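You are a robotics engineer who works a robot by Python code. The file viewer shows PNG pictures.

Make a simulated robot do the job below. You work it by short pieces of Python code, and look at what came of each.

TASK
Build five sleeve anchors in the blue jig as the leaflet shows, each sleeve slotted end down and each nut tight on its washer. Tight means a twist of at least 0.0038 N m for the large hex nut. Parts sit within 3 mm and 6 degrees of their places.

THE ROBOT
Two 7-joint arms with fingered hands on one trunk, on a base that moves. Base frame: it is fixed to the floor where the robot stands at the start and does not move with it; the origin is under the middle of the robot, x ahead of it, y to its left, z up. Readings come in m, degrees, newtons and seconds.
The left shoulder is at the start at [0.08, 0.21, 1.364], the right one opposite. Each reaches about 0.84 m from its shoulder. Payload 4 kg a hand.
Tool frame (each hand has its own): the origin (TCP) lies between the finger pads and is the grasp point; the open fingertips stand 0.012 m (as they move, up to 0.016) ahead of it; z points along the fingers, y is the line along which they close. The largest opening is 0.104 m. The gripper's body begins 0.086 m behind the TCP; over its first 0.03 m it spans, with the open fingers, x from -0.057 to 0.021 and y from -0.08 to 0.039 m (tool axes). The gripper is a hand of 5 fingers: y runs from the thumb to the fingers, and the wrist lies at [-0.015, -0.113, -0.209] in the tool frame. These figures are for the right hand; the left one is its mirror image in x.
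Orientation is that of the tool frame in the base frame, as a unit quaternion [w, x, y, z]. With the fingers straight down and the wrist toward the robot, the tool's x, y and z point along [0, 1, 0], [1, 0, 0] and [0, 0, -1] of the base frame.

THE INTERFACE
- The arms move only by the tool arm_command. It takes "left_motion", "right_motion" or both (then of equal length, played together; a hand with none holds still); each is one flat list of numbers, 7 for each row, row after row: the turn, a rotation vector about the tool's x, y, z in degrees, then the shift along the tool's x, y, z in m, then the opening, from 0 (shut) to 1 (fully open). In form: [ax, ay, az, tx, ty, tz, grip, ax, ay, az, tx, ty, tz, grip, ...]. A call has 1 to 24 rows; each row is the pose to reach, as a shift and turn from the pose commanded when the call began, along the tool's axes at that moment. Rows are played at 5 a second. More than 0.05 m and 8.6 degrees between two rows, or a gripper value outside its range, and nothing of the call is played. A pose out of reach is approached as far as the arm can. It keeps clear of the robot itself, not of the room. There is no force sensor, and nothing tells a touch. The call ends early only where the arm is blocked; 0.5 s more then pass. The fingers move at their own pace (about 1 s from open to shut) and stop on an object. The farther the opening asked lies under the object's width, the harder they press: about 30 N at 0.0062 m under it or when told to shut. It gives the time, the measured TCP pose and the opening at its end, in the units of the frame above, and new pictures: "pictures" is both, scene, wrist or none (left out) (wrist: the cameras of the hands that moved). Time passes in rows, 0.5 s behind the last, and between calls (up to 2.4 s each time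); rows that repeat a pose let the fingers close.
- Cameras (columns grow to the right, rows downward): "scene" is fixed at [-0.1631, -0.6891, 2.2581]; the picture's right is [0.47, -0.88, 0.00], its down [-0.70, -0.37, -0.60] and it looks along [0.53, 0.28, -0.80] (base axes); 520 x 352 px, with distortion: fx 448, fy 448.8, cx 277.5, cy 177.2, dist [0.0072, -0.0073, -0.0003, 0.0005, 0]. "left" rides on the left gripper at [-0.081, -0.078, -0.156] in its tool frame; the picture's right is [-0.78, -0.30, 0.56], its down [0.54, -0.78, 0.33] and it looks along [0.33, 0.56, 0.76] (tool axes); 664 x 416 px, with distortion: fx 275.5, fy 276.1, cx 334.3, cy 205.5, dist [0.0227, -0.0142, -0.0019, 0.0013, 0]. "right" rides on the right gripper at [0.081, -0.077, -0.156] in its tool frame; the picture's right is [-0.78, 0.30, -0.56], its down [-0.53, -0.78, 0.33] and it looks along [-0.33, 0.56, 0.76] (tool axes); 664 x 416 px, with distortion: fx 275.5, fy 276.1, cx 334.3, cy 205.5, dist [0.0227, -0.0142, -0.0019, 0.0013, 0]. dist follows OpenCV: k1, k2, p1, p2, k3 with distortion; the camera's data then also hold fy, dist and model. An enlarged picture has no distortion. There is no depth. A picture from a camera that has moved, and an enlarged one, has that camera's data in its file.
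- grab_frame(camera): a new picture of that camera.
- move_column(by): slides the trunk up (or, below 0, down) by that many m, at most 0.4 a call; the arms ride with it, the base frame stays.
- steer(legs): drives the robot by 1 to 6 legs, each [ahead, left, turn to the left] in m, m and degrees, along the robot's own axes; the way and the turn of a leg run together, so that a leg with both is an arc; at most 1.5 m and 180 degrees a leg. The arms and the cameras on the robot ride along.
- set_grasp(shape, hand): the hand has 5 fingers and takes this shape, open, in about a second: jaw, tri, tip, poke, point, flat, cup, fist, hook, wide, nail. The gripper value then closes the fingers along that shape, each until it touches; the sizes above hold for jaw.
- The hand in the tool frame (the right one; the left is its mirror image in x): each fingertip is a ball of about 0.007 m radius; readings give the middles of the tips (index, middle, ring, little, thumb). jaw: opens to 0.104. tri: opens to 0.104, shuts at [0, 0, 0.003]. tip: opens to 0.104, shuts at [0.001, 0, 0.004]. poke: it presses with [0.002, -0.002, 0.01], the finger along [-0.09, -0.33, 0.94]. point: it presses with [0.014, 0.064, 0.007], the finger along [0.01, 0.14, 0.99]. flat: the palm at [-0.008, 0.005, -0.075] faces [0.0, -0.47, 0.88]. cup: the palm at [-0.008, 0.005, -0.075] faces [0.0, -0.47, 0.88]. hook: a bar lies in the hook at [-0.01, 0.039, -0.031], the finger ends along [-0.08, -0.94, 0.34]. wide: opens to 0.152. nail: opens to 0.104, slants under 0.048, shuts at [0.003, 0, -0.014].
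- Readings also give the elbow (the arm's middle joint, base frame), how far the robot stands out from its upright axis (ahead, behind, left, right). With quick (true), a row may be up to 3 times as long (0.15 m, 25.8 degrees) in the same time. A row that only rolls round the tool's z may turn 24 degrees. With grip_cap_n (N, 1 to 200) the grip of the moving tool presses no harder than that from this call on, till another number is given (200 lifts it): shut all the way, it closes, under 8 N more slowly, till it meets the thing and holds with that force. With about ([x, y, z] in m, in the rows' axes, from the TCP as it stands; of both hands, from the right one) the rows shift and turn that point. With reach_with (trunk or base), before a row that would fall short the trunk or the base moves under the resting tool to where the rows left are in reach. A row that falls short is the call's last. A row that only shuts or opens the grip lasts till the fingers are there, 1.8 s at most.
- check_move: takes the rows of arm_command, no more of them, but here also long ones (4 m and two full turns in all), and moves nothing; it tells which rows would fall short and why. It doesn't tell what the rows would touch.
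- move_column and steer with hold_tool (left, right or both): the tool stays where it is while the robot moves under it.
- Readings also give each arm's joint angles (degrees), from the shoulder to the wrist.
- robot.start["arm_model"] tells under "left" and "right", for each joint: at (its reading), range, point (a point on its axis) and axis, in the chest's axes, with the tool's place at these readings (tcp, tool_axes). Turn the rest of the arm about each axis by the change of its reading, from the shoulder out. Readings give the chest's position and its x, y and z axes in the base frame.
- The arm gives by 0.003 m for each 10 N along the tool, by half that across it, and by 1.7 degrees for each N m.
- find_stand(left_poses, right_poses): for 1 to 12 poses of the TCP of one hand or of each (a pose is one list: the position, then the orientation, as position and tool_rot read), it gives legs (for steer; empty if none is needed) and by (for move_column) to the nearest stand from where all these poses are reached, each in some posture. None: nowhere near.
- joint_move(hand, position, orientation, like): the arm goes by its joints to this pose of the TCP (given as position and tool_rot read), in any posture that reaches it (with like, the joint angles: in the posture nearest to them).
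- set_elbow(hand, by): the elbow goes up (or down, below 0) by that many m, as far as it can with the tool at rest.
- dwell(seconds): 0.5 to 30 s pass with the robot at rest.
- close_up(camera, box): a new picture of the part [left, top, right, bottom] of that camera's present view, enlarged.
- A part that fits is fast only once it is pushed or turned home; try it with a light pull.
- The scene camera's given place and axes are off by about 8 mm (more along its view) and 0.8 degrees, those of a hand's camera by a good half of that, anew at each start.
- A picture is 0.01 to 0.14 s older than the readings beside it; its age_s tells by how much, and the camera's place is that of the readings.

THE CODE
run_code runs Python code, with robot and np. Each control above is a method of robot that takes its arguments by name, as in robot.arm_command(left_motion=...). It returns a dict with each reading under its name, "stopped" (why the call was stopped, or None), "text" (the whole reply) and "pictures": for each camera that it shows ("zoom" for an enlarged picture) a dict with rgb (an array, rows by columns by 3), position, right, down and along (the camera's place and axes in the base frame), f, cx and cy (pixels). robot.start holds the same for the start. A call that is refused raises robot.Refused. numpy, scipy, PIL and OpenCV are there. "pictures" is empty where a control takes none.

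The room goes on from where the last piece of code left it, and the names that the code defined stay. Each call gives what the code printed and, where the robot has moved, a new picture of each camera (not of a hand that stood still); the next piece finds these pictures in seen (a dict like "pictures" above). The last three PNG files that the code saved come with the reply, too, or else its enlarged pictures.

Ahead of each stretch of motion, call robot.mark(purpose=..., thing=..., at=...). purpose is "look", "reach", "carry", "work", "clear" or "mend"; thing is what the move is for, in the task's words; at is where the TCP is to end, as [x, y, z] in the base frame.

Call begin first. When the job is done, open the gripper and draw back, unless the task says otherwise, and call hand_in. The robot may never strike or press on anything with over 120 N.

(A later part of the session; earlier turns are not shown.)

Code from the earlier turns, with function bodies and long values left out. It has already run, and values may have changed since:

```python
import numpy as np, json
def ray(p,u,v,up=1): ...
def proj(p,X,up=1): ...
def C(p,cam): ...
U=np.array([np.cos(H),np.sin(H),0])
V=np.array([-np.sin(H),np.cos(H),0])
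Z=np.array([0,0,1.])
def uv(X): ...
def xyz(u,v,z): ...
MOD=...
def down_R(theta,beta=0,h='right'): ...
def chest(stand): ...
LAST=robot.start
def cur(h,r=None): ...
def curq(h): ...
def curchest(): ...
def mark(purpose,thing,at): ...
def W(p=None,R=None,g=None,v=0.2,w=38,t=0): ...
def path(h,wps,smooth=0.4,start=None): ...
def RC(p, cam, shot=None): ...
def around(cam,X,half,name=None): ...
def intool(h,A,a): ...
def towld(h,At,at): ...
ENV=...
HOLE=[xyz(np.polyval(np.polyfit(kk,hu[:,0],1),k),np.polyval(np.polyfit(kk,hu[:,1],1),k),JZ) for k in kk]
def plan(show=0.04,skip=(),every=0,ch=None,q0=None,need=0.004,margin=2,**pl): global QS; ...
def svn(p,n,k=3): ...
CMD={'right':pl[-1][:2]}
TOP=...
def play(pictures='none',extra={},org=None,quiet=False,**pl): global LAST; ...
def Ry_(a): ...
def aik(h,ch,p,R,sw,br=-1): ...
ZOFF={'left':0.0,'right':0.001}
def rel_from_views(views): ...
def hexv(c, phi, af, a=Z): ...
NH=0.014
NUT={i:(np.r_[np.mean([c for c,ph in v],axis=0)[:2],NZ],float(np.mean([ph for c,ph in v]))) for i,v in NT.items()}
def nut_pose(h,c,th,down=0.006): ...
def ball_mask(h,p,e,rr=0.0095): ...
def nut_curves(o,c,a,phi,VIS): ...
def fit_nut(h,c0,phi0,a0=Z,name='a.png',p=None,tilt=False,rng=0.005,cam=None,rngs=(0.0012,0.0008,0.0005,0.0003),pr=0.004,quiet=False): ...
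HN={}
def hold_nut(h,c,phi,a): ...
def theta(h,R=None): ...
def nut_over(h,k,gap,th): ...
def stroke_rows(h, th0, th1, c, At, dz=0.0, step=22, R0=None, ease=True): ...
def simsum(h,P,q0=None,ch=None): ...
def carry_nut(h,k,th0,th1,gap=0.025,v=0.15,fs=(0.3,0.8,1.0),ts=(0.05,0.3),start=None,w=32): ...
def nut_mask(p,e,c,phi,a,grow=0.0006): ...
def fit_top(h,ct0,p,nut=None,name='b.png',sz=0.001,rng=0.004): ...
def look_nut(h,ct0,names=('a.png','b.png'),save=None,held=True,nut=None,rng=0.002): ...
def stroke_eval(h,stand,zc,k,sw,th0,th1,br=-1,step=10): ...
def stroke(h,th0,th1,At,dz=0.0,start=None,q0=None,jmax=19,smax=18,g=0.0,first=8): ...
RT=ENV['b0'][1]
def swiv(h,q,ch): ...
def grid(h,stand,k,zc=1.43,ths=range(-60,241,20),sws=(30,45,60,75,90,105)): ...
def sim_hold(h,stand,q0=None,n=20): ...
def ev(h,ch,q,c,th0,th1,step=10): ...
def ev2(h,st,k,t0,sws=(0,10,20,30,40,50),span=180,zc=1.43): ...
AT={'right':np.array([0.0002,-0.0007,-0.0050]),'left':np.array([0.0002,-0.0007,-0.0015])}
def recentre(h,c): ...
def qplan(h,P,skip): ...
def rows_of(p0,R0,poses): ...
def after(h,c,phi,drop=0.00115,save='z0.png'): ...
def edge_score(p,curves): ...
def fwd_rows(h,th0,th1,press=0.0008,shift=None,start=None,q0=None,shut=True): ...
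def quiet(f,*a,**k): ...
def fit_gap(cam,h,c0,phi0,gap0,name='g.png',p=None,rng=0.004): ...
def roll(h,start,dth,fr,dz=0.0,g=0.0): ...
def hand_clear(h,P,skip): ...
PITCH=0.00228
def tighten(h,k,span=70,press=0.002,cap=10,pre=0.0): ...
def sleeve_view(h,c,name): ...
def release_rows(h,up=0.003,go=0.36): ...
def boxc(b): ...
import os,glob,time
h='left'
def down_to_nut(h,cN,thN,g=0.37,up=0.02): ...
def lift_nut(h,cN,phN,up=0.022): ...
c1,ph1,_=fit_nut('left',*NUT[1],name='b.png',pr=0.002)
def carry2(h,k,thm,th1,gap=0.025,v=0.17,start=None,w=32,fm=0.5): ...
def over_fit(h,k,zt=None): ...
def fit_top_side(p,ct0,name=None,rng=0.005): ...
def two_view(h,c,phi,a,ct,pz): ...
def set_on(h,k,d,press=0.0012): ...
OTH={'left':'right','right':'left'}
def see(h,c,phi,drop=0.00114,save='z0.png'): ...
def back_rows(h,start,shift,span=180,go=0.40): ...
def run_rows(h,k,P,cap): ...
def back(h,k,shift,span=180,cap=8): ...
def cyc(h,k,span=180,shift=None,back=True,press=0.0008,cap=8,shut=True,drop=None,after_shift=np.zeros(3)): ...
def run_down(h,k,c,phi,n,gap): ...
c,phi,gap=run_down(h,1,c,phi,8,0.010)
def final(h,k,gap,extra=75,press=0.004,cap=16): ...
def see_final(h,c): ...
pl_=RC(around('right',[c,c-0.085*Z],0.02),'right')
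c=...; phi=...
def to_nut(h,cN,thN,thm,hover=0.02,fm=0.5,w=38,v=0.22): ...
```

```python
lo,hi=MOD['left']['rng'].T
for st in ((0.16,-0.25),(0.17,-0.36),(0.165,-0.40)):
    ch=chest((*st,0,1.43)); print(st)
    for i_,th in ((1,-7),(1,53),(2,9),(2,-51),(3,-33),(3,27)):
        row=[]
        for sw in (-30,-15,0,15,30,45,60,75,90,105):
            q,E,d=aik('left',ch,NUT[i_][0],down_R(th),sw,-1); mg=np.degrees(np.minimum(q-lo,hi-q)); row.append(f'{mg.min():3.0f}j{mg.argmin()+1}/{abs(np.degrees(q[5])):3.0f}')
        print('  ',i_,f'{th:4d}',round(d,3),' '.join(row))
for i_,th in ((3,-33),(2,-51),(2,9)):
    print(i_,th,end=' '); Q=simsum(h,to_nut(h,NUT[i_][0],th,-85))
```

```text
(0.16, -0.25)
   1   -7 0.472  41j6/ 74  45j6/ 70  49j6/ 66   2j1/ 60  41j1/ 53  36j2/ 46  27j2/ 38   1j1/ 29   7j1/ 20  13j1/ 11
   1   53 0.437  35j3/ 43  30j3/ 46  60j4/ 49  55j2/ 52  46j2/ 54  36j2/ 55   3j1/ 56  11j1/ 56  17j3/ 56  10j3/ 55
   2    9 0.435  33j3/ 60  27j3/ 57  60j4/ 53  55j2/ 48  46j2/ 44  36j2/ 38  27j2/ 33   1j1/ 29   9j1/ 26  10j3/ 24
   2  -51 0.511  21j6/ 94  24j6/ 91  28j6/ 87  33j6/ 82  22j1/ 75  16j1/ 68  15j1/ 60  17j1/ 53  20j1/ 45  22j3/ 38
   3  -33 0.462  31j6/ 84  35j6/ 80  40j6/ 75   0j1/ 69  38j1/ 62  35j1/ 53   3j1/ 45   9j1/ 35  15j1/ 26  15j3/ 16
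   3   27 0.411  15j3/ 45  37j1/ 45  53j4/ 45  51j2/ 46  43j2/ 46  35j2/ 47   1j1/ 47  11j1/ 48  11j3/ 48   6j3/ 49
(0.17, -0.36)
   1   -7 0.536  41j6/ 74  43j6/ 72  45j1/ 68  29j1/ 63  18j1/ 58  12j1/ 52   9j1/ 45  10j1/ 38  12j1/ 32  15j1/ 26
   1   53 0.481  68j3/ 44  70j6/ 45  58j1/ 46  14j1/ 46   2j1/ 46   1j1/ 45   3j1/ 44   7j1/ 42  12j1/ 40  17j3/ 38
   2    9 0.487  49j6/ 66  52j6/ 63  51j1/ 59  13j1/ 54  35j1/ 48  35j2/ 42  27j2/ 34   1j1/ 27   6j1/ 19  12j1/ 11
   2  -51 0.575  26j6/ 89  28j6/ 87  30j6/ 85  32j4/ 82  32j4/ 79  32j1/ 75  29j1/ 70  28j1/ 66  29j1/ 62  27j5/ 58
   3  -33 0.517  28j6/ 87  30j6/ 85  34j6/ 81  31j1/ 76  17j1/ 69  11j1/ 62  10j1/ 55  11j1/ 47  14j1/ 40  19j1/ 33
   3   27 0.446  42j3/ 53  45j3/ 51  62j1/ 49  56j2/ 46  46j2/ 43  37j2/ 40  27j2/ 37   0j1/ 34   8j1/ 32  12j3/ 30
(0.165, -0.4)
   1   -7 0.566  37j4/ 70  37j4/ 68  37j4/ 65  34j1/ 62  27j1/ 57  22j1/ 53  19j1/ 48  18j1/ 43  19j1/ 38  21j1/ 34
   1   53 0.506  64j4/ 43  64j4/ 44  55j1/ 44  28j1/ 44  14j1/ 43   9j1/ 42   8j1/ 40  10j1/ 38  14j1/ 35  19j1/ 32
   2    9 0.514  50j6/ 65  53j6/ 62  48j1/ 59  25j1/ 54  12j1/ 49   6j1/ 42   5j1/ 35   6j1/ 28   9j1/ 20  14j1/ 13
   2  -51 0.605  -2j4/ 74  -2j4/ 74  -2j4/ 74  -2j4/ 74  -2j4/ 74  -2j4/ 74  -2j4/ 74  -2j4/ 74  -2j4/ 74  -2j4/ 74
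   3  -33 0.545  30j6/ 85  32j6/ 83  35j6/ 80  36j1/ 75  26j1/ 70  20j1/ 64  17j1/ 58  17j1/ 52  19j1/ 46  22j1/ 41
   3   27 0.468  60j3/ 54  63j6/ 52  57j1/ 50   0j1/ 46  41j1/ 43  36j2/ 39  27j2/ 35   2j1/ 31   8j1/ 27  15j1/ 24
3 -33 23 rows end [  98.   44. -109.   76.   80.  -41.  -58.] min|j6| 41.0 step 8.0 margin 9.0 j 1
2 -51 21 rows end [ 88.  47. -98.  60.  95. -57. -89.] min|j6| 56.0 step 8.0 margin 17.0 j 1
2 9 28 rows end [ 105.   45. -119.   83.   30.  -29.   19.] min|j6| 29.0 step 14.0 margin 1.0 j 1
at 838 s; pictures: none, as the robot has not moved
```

```python
iN=3; cN,phN=NUT[iN]; P=to_nut(h,cN,phN-60,-85)
if plan(left=P,skip=('b1','w1','n1')):
    mark('reach','hex nut',cN); r=play(left=P,org=CMD)
    pz=RC(around(h,[cN,cN-NH*Z],0.026),h); cN,phN,aN=fit_nut(h,cN,phN,p=pz,name='a.png',rng=0.004)
    pl_=RC(around('right',[xyz(0.596,-0.2,0.975),xyz(0.596,-0.33,0.9)],0.03),'right'); svn(pl_,'z2.png',2)
```

```text
left 23 rows; end q [  97.   44. -109.   76.   80.  -41.  -59.] miss 0.0 limit margin 9.0 (j1 row 20) max step 8.0
clearance: [('left hand nuttray', 7, 22), ('left hand w0', 20, 1), ('left hand b0', 25, 1), ('left hand w2', 27, 1), ('left hand n2', 28, 1), ('left hand table', 33, 22), ('left hand b2', 33, 1)]
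23 rows: every row is in reach
left at [0.5586 0.0987 0.9038] off mm [ 0.5  1.4 -0.5] raw off [ 1.   0.5 -0.7] deg 0.48 w 0.0419 q [96.8, 45.5, -110.3, 76.0, 81.2, -39.9, -58.1] elbow [0.192 0.171 1.224]
nut top [0.561  0.0992 0.8851] phi 26.8 tilt [ 0. -0.] ['95/135'] in tool [ 1.8  1.7 18.7] [-0.  -0.1]
at 844 s; pictures: scene, left, a.png, z2.png
```

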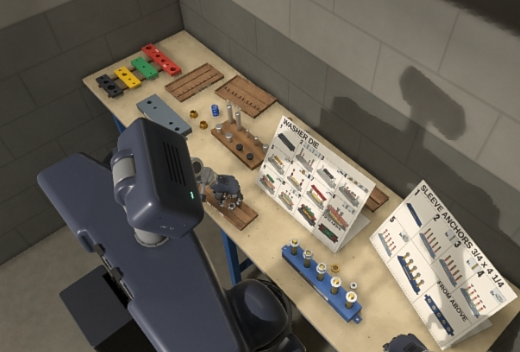

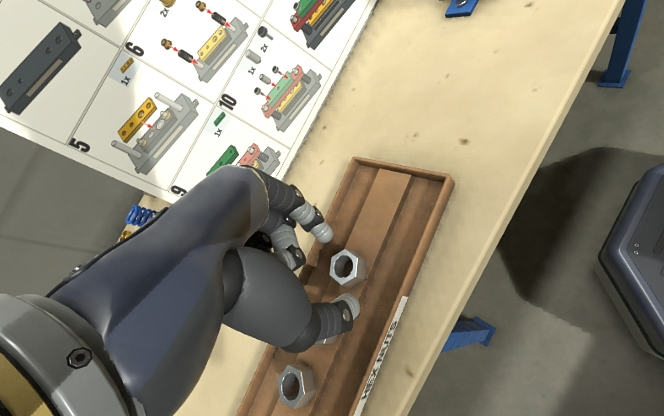

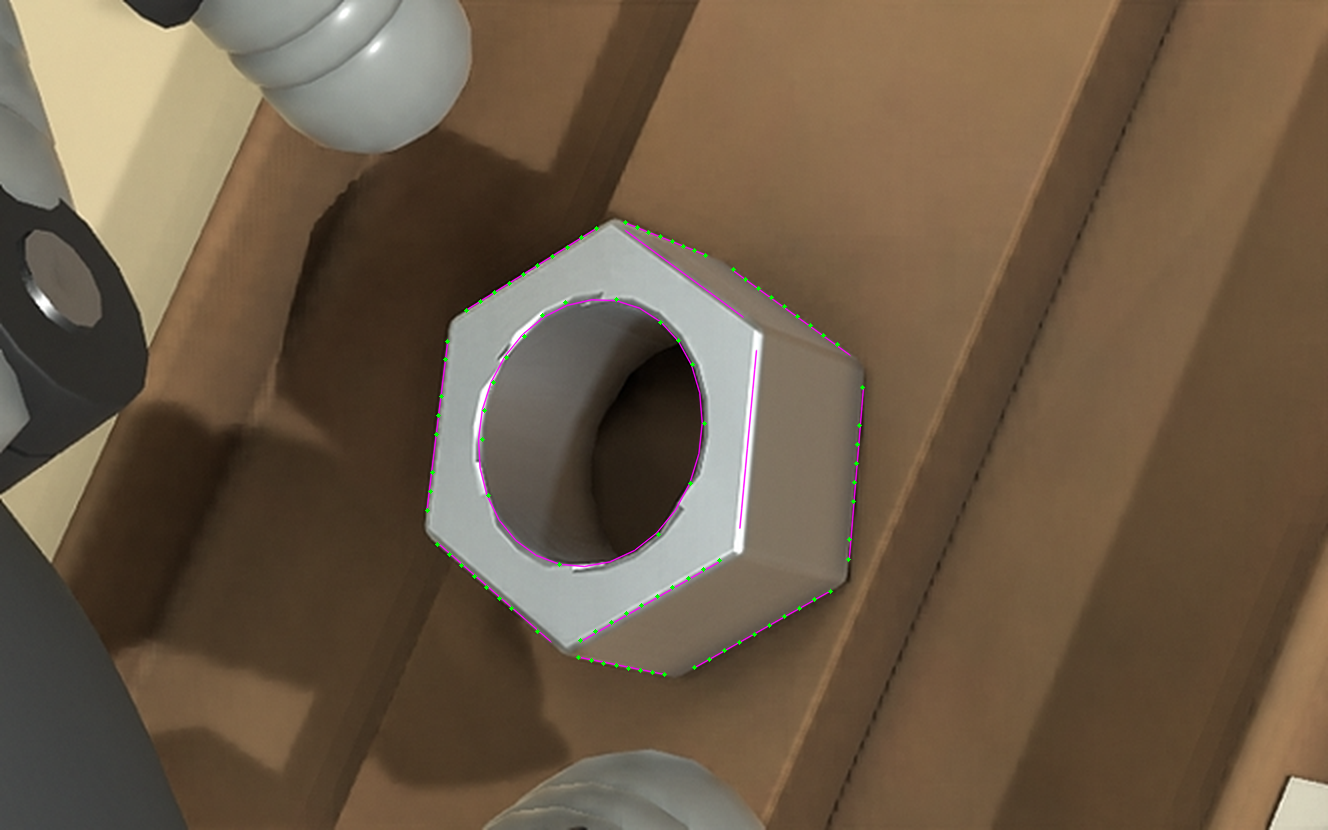

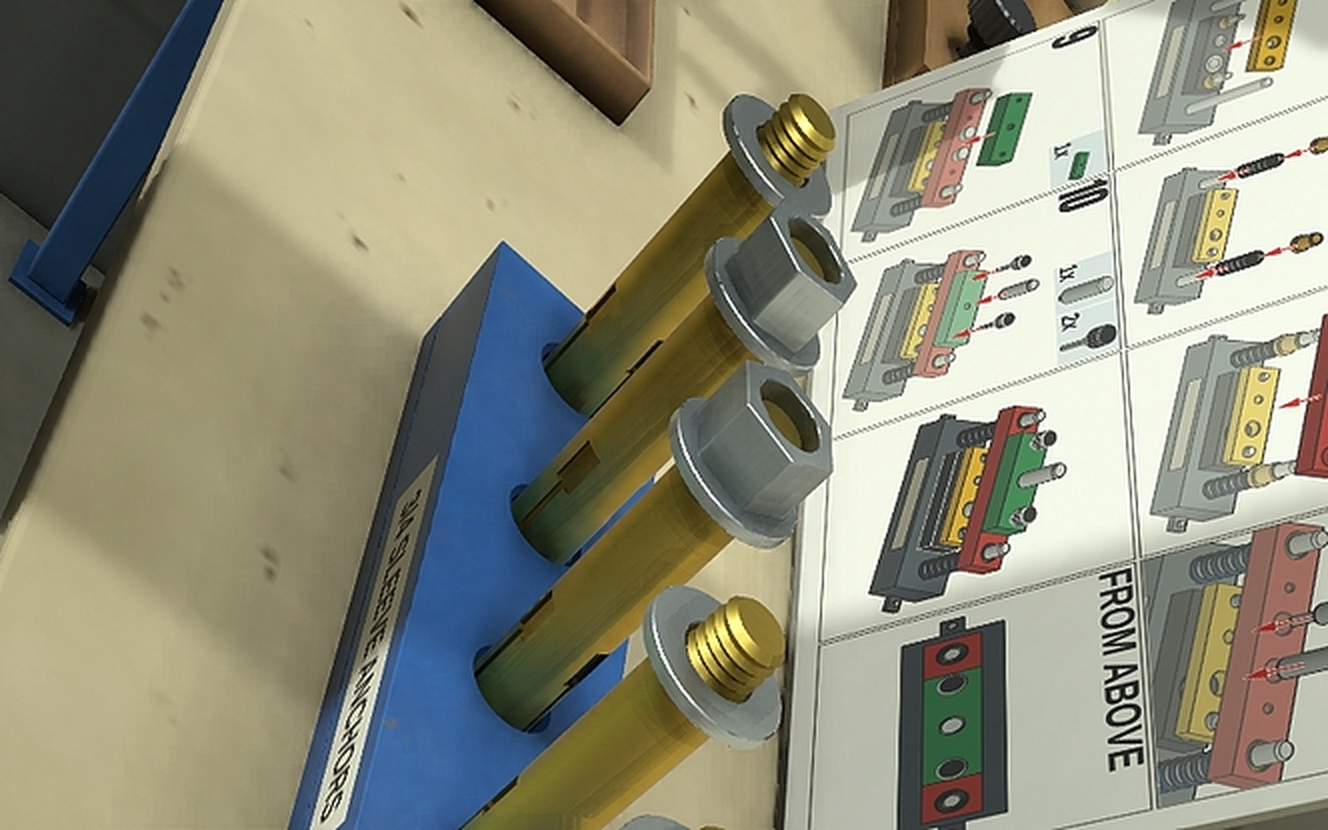

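```python
def pick_nut(h,cN,phN,thN,zn=0.8843):
    o=np.array(C(robot.grab_frame(camera=h)['pictures'][h],h)['position']); zt=0.5*(zn+cN[2]); cN=o+(cN-o)*(zt-o[2])/(cN[2]-o[2])
    P=down_to_nut(h,cN,thN,up=0.010)
    if not qplan(h,P,('nuttray',)): return
    mark('reach','hex nut',P[-1][0]); play(**{h:P},org=CMD)
    pz=RC(around(h,[cN,cN-NH*Z],0.028),h); cN,phN,aN=fit_nut(h,cN,phN,p=pz,name='b.png',rng=0.003); e=intool(h,cN,Z)[0]-AT[h]
    if np.abs(e).max()>0.0018: print('off',e); return
    lift_nut(h,cN,phN); return True
pick_nut(h,cN,phN,phN-60)
```

```text
left at [0.5607 0.0971 0.8848] off mm [-0.3 -0.2  0.1] raw off [ 0.9 -0.2 -1.1] deg 0.24 w 0.0399 q [95.1, 43.2, -109.3, 71.8, 82.0, -38.7, -61.0] elbow [0.196 0.165 1.218]
nut top [0.5599 0.0979 0.8853] phi 26.9 tilt [0. 0.] ['108/135'] in tool [ 0.2 -1.  -0.5] [-0.1 -0.2]
left at [0.5607 0.0973 0.8849] off mm [-0.2  0.   0.2] raw off [ 0.9 -0.1 -1.1] deg 0.22 w 0.0202 q [95.2, 43.2, -109.3, 71.8, 82.0, -38.7, -61.0] elbow [0.196 0.165 1.218]
left at [0.5611 0.0974 0.9072] off mm [0.2 0.1 0.5] raw off [1.1 0.2 0.2] deg 0.32 w 0.021 q [96.2, 46.1, -110.4, 76.5, 80.9, -39.5, -56.4] elbow [0.193 0.176 1.228]
nut top [0.5609 0.0978 0.9071] phi 25.9 tilt [-0.5 -1.1] ['80/135'] in tool [ 0.2 -0.4  0.1] [-1.4 -0.1]
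(array([ 0.0002, -0.0004,  0.0001]), array([-0.024 , -0.0013, -0.9997]), np.float64(-0.7519757255101638)) [[0.0, 0.0184, 0.0041], [0.0081, -0.0036, -0.0537], [0.0256, -0.006, -0.0609], [0.0357, -0.0071, -0.0668], [0.0006, -0.0185, 0.0028]]
at 849 s; pictures: scene, left, b.png, a.png
```

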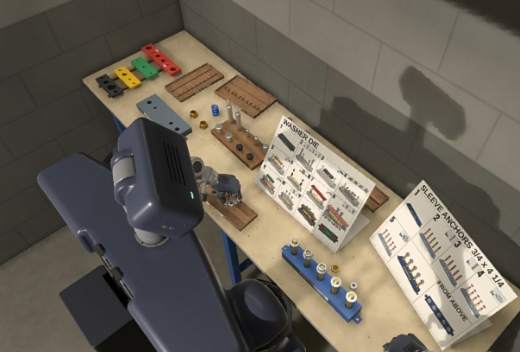

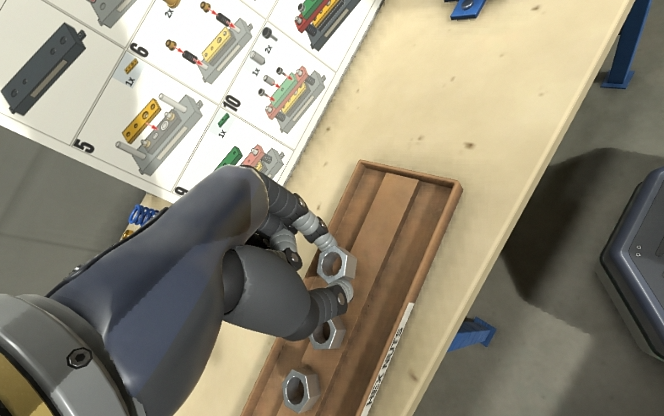

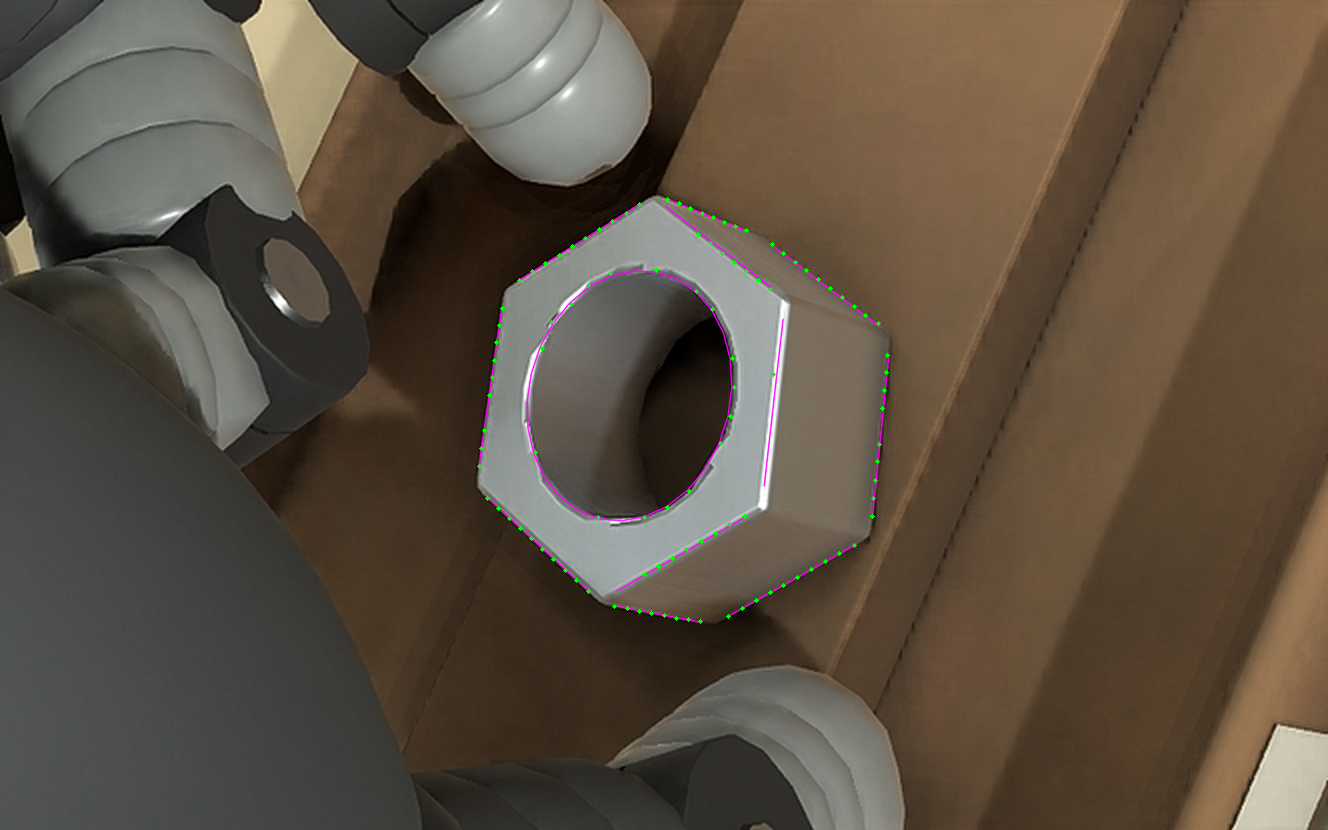

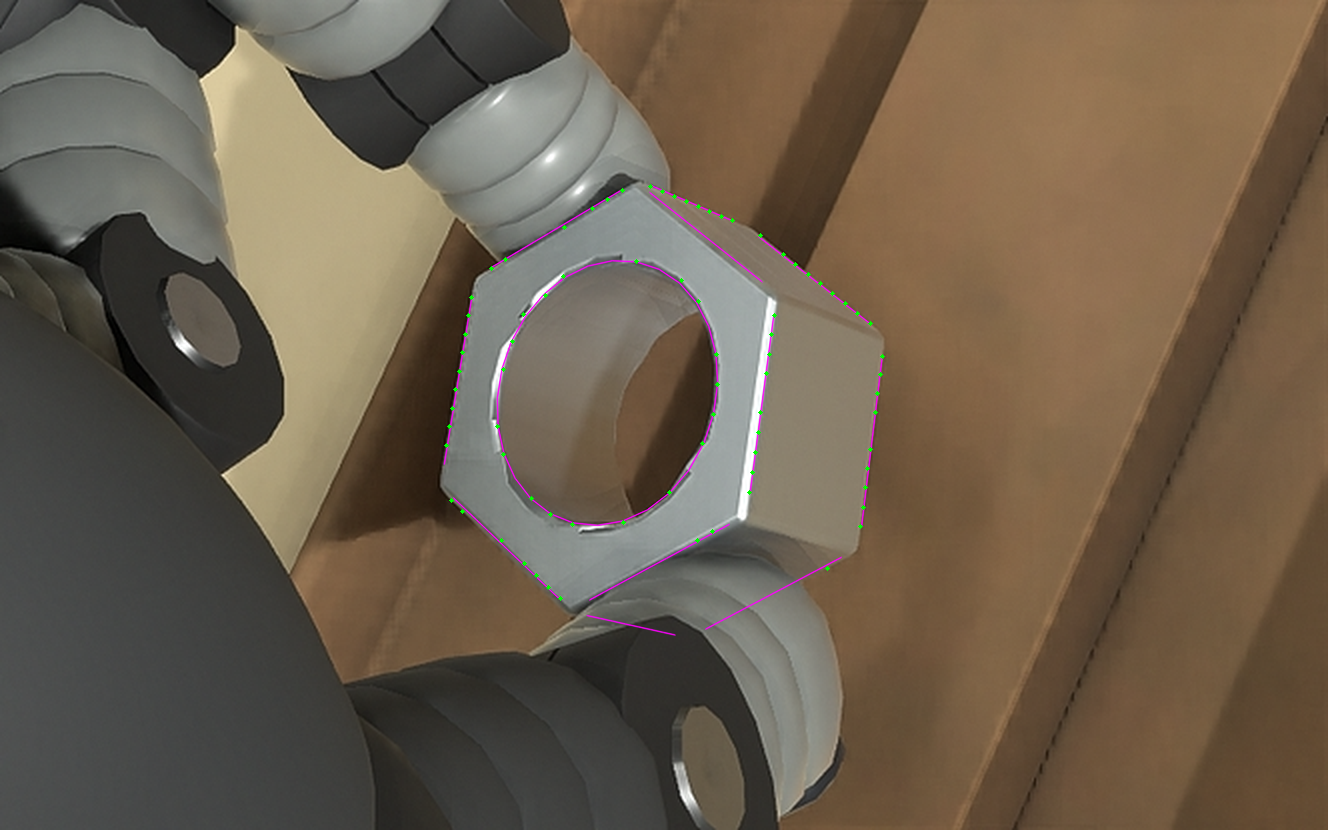

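```python
for thm in (-55,-33,-15,0):
    print(thm,end=' '); Q=simsum(h,carry2(h,0,thm,10)); ev(h,curchest(),Q[-1],np.r_[TOP[0][:2],0.99],10,-170)
```

```text
-55 22 rows end [ 31.  20. -80.  99. -12. -84.  61.] min|j6| 40.0 step 12.0 margin 11.0 j 1
    10 -> -170 margin 20.0 j 6 rate 1.54 j6 46.0 [ 31.  20. -80.  99. -12. -84.  61.] [   4.   65.  -93.   40.  102.  -95. -134.] sw 12.0 82.0
-33 19 rows end [ 30.  18. -78.  99. -14. -83.  59.] min|j6| 40.0 step 16.0 margin 10.0 j 1
    10 -> -170 margin 19.0 j 6 rate 1.4 j6 50.0 [ 30.  18. -78.  99. -14. -83.  59.] [   4.   63.  -90.   40.   99.  -96. -134.] sw 10.0 78.0
-15 16 rows end [ 29.  16. -74.  99. -15. -83.  57.] min|j6| 39.0 step 29.0 margin 8.0 j 1
    10 -> -170 margin 17.0 j 6 rate 1.52 j6 57.0 [ 29.  16. -74.  99. -15. -83.  57.] [   4.   61.  -83.   40.   93.  -98. -134.] sw 8.0 72.0
0 16 rows end [  88.  -13. -113.   99.  -32.  -72.   33.] min|j6| 39.0 step 14.0 margin 5.0 j 1
    10 -> -170 margin 1.0 j 2 rate 9.2 j6 63.0 [  88.  -13. -113.   99.  -32.  -72.   33.] [   3.   57.  -71.   40.   81. -102. -134.] sw -14.0 58.0
at 849 s; pictures: none, as the robot has not moved
```

```python
ZOFF['left']=-0.002
P=carry2(h,0,-50,10)
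if plan(left=P,skip=('b0','w0')):
    mark('carry','hex nut',P[-1][0]); r=play(left=P,org=CMD); print('sw',swiv(h,curq(h),curchest()))
    c,phi,a,ct,pz=over_fit(h,0); os.rename('b.png','c.png')
    d=two_view(h,c,phi,a,ct,pz)
```

```text
left 21 rows; end q [ 31.  19. -79.  99. -13. -83.  60.] miss 0.0 limit margin 11.0 (j1 row 1) max step 13.0
clearance: [('left hand nuttray', 15, 0)]
21 rows: every row is in reach
left at [ 0.5962 -0.1993  1.0128] off mm [-0.8  0.9 -1.3] raw off [-0.3 -0.5 -1.7] deg 0.46 w 0.0212 q [32.5, 17.1, -79.1, 99.4, -14.5, -82.5, 58.1] elbow [0.3   0.017 1.142]
sw 8.0
nut top [ 0.5956 -0.1991  1.013 ] phi 7.7 tilt [-0.1 -0.3] ['90/135'] in tool [ 0.3 -0.6 -0.2] [-0.1 -0. ]
tip [ 0.5947 -0.1986  0.9773] washer off [0.4 0.7 0. ] ['50/114'] sd [0.25 0.19 0.53 0.08 0.07]
tip - nut bottom [ -0.9   0.5 -21.6]
side tip ['70/108'] [ 3.1 -0.6  0.1 -0.5]
tip - washer top (u,v,z) mm [ -3.4   0.9 -35.7] resid [-2.32  0.83  2.43 -0.45]
tip - nut bottom [ -3.4   0.9 -21.7]
at 854 s; pictures: scene, left, c.png, a.png, b.png
```

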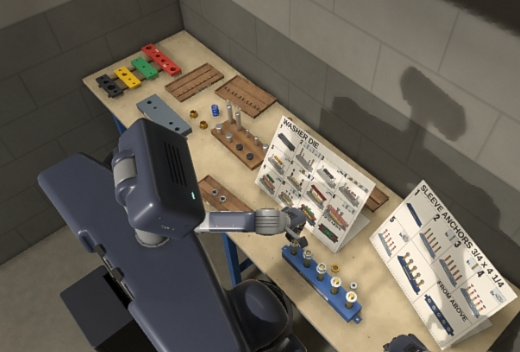

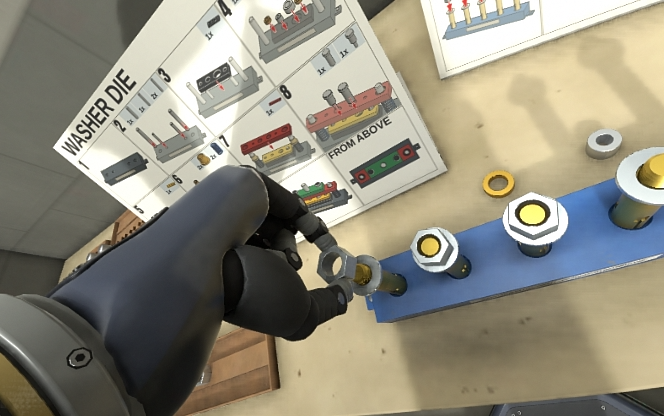

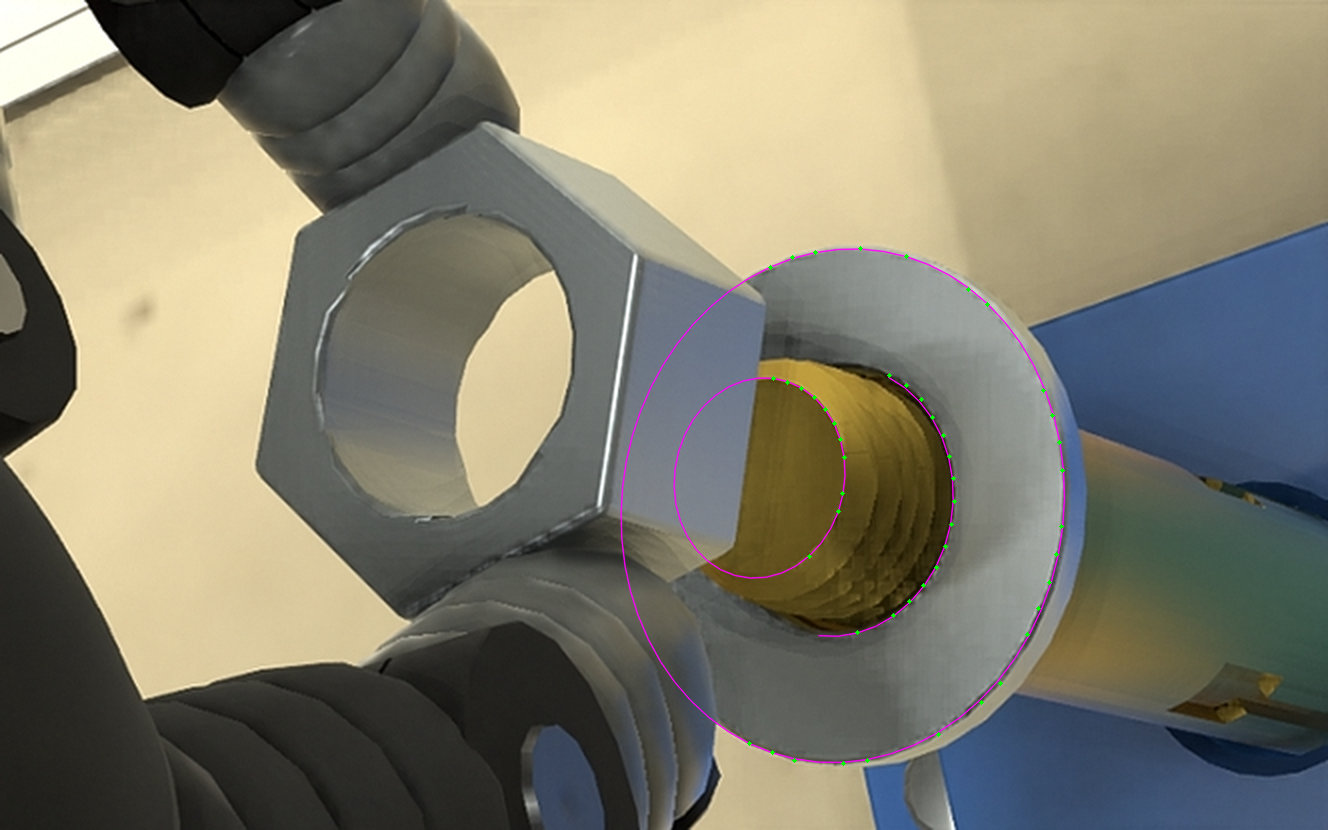

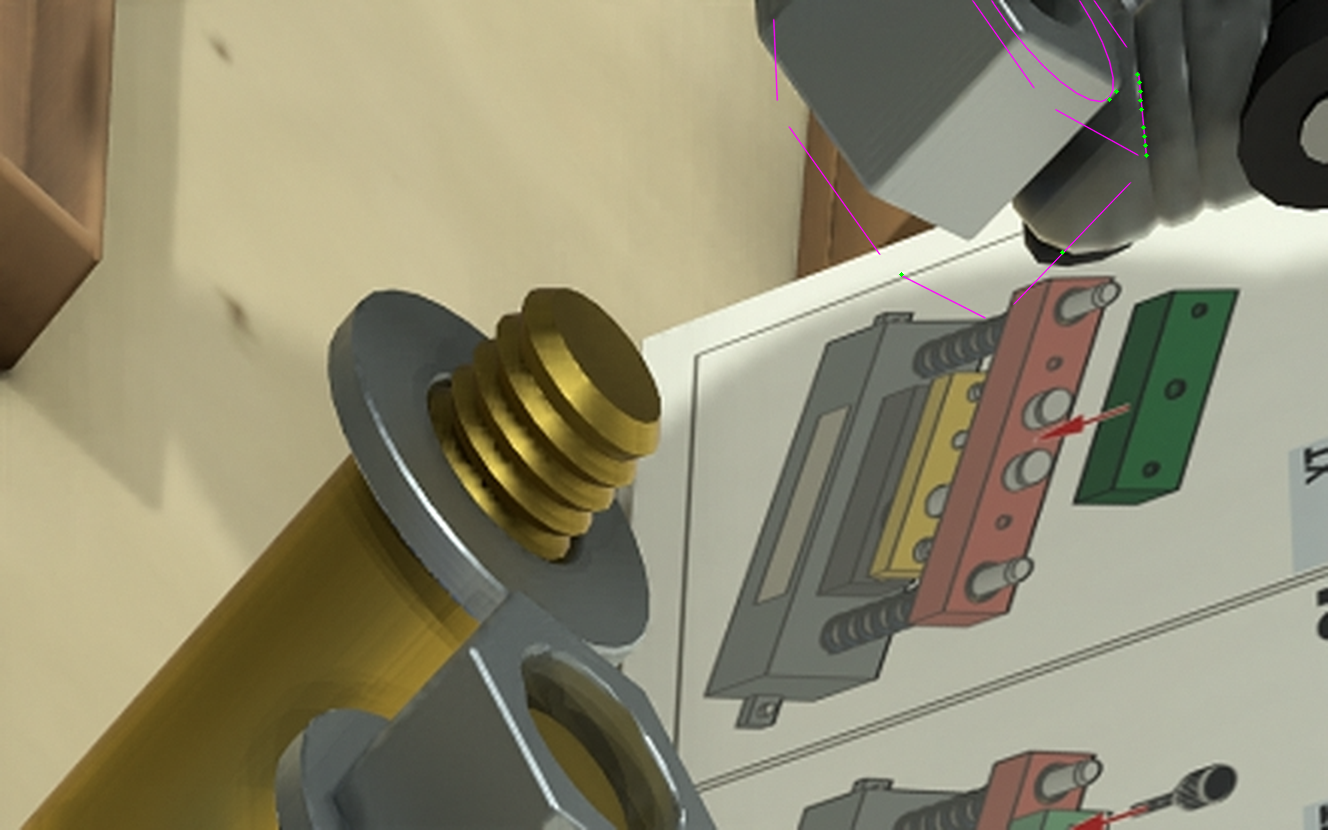

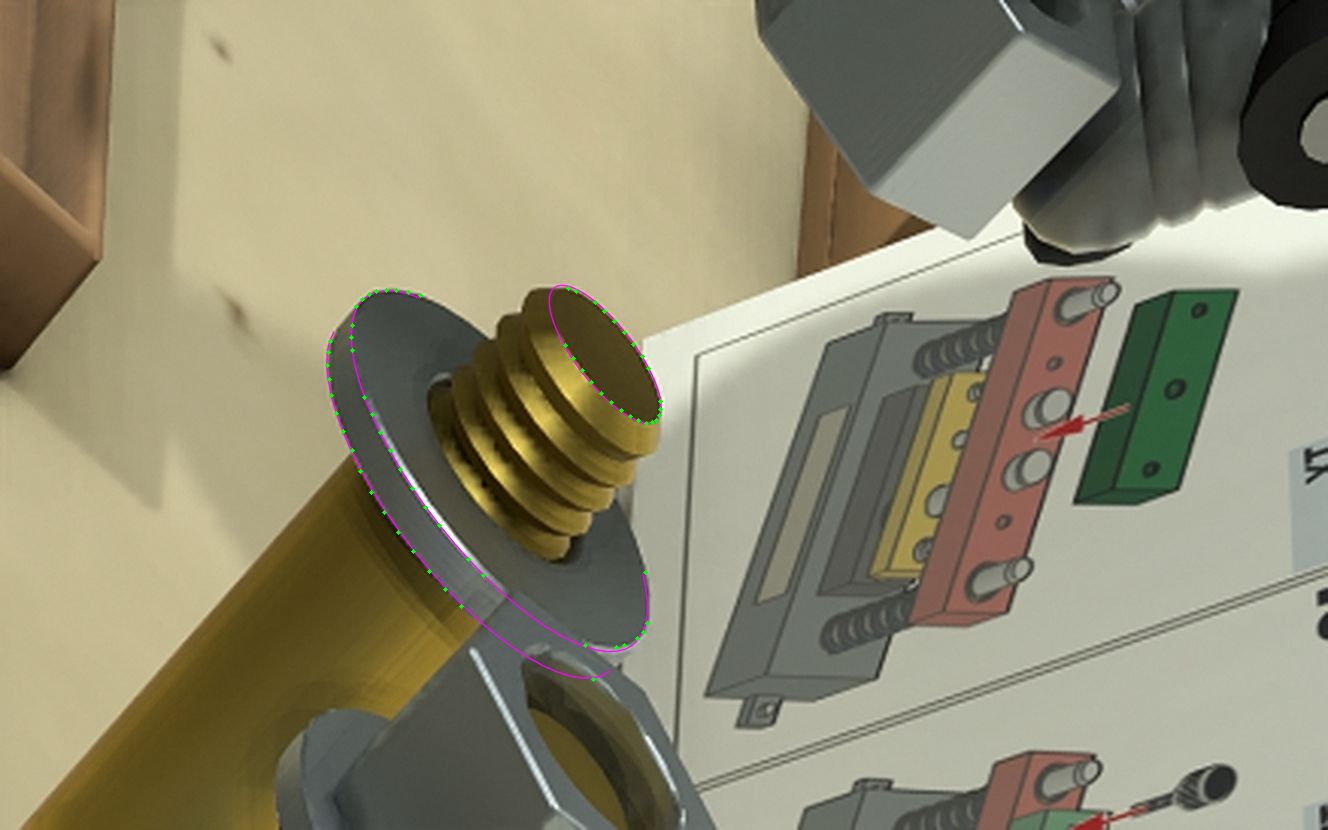

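```python
pr_=RC(around('right',[c,ct-0.02*Z],0.022),'right')
Vt=hexv(c,phi,0.0238,a); qb=proj(pr_,Vt-NH*a,2); qt=proj(pr_,Vt,2); print(qb.round(0),qt.round(0))
i_=np.argmax(qb[:,1]); o,dr=ray(pr_,970,238,2); X=o+dr*((Vt[i_]-NH*a-o)@dr); c2=c+X-(Vt[i_]-NH*a)
c2,ph2,a2=fit_nut(h,c2,phi,a,name='a.png',p=pr_,cam='right',rng=0,pr=0.001,rngs=(0.0008,0.0005,0.0003)); ct2=fit_top_side(pr_,ct,None,rng=0.007)
x=rel_from_views([(pz,c,ct),(pr_,c2,ct2)]); d=x+NH*a; print('tip - nut bottom',(uv(d)*1000).round(1))
```

```text
[[903. 144.]
 [791. -10.]
 [686. -63.]
 [694.  43.]
 [810. 201.]
 [914. 250.]] [[1053.  -20.]
 [ 940. -178.]
 [ 835. -236.]
 [ 846. -130.]
 [ 964.   33.]
 [1067.   86.]]
nut top [ 0.6019 -0.1886  1.0127] phi 7.3 tilt [-0.1 -0.3] ['43/135'] in tool [9.7 7.4 0.1] [-0.1 -0. ]
side tip ['68/108'] [ 3.1 -0.6  0.2 -0.5]
tip - washer top (u,v,z) mm [ -0.    2.5 -39.3] resid [-0.22  0.08  0.23 -0.04]
tip - nut bottom [ -0.    2.4 -25.3]
at 854 s; pictures: a.png
```

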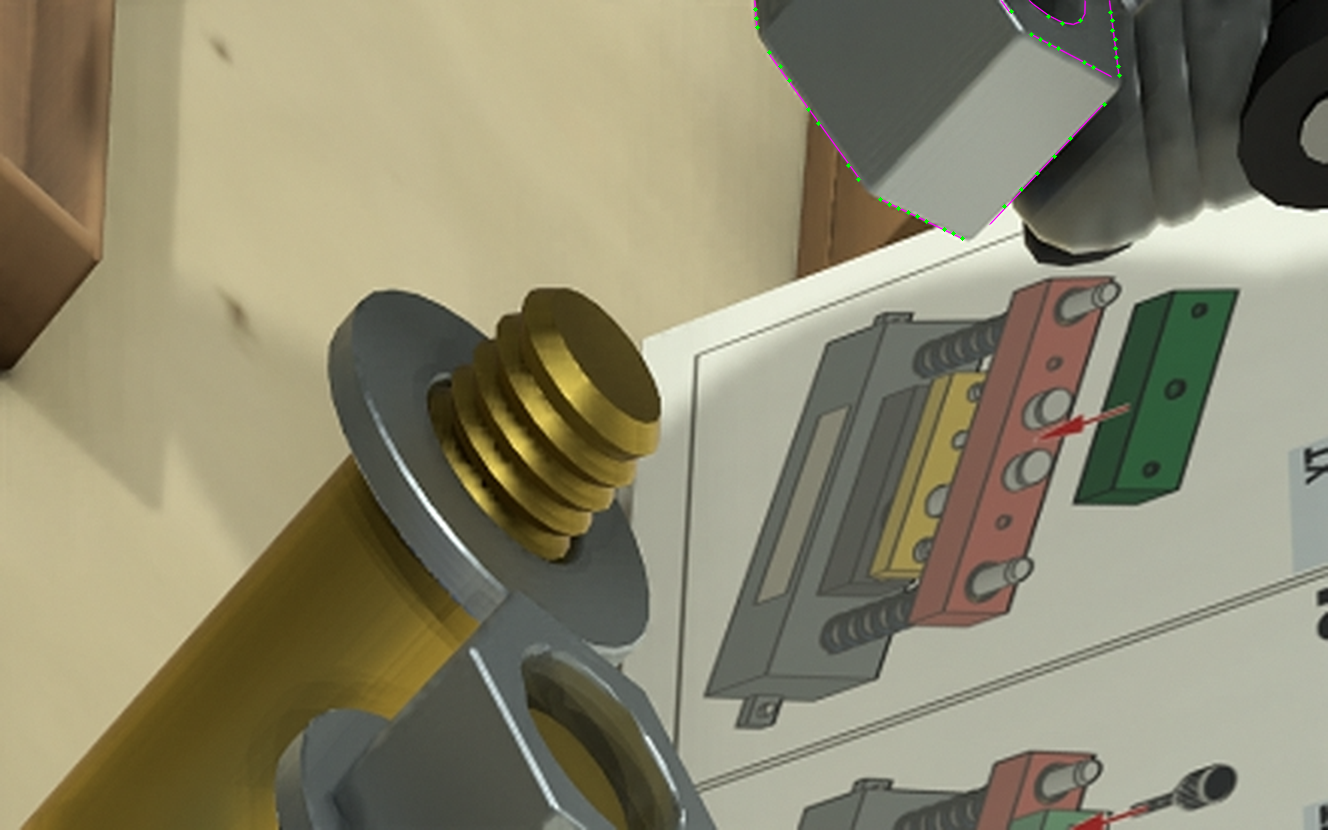

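```python
d=d-0.0003*U-0.0002*V
c,phi,a=set_on(h,0,d)
gap=fit_gap('right',h,c,phi,0.011,rng=0.008)
```

```text
left at [ 0.5964 -0.1968  0.9888] off mm [-0.3  1.2  1.2] raw off [-0.2  0.1 -0.6] deg 0.59 w 0.0191 q [36.0, 14.0, -81.0, 95.8, -17.2, -77.2, 57.6] elbow [0.282 0.014 1.136]
nut top [ 0.5958 -0.1968  0.9896] phi 8.6 tilt [-1.1  0.1] ['92/135'] in tool [ 0.2 -0.6 -0.8] [ 0.6 -0.9]
gap 10.82 nut top [ 0.5994 -0.1941  0.9899] phi 9.1 ['117/203']
at 856 s; pictures: scene, left, z0.png, g.png
```

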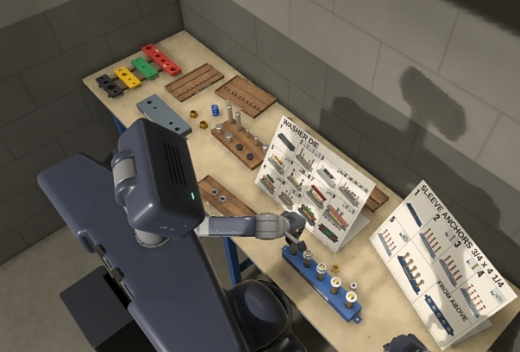

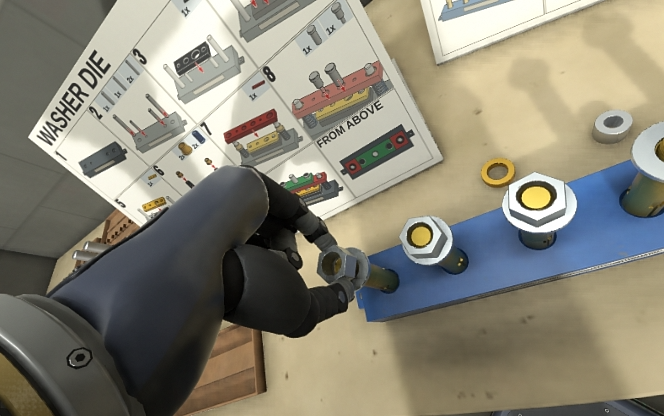

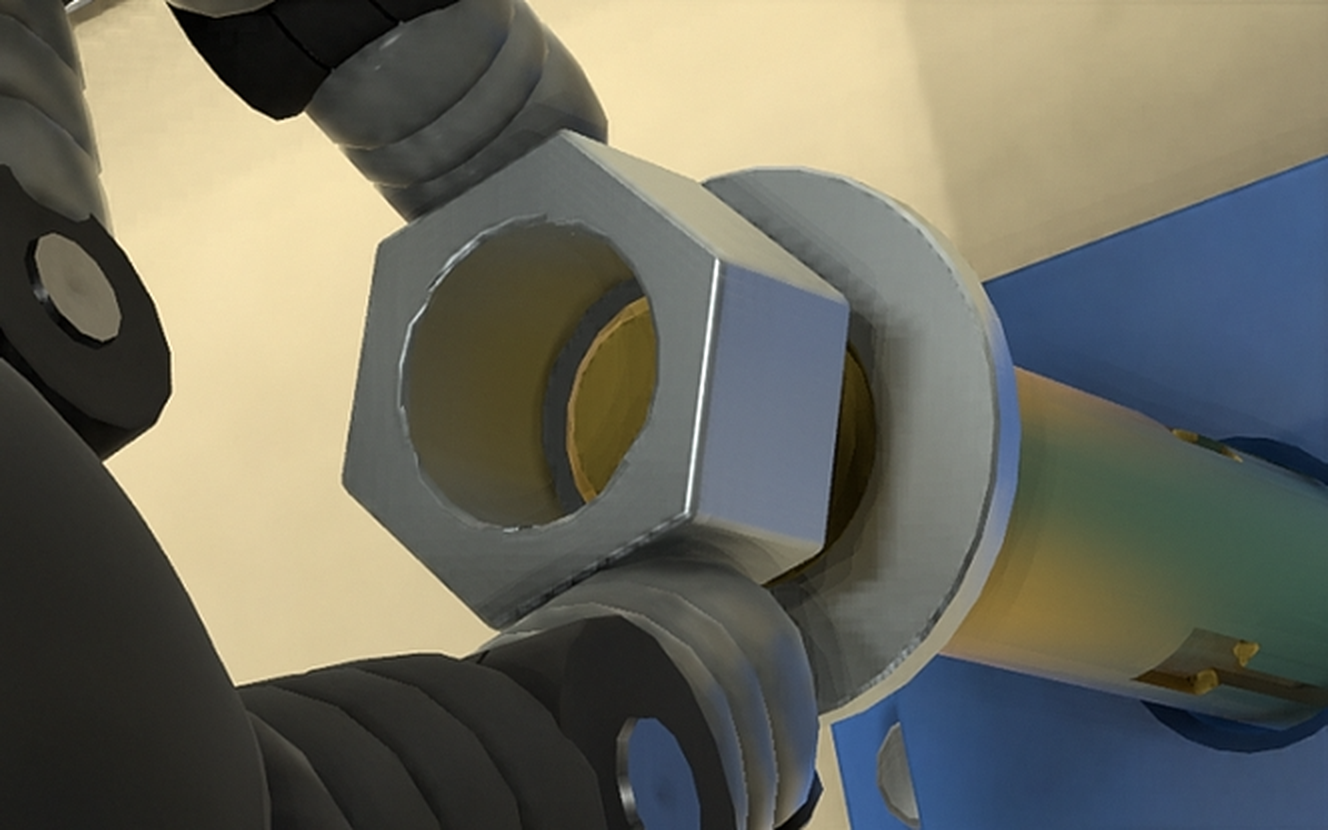

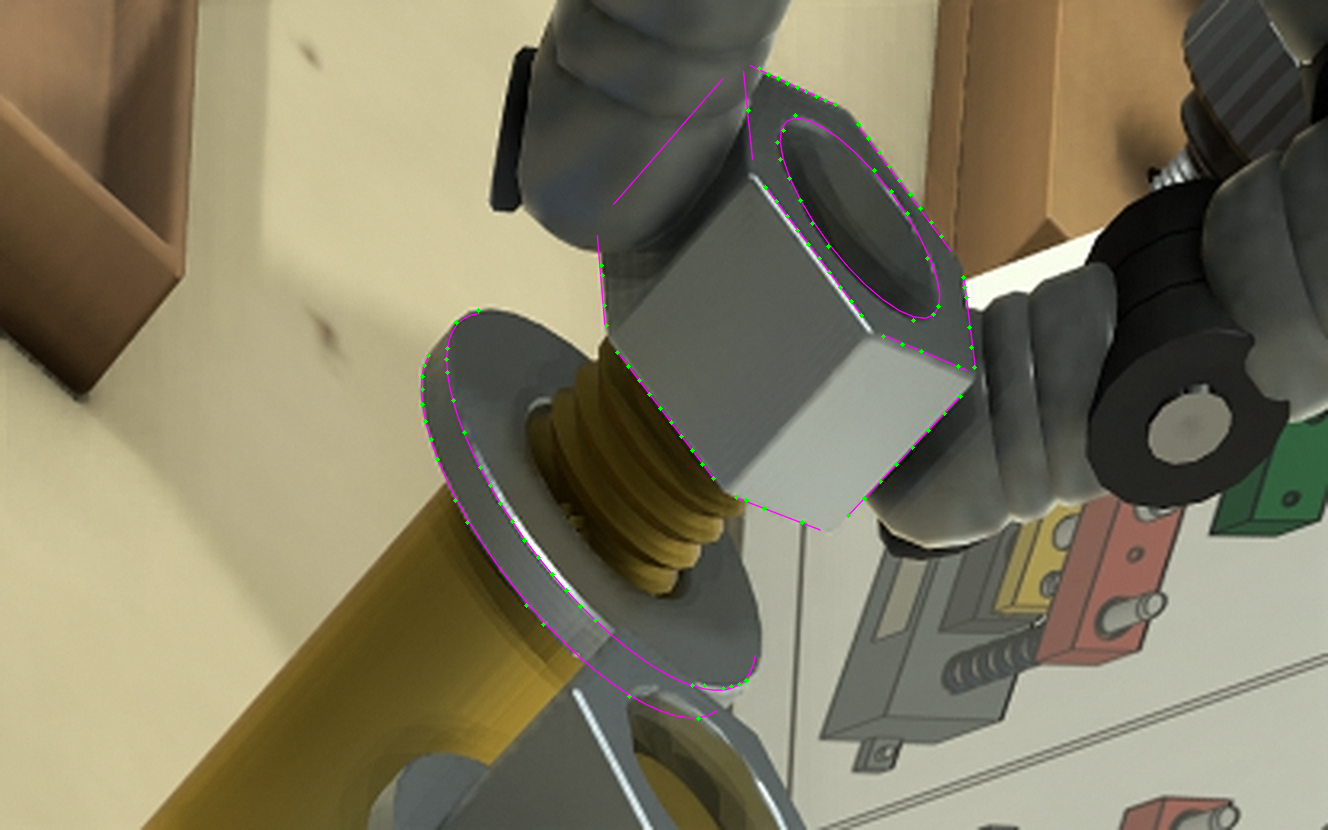

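```python
def first_turn(h,k):
    mark('work','hex nut',CMD[h][0]-0.011*Z)
    if cyc(h,k,back=False,shut=False,press=0.0,cap=6):
        cN,aN=towld(h,*HN[h][:2]); pz=RC(around(h,[cN,cN-0.03*Z],0.022),h); svn(pz,'z0.png',2)
        c,phi,a=fit_nut(h,cN,theta(h)+HN[h][2],aN,name=None,p=pz,tilt=True,rng=0.002)
        gap=fit_gap(OTH[h],h,c,phi,0.010,rng=0.008); return c,phi,gap
c,phi,gap=first_turn(h,0)
```

```text
11 rows 2.7 s; clear 23 n1 q [5.3, 63.4, -91.6, 41.8, 99.9, -94.9, -134.3]
nut top [ 0.5964 -0.1961  0.9878] phi -171.1 tilt [-0.8  0.3] ['101/135'] in tool [-0.1 -1.  -1.9] [-0.6  0.8]
gap 9.91 nut top [ 0.5993 -0.1844  0.9868] phi -167.0 ['118/203']
at 858 s; pictures: scene, left, z0.png, g.png
```

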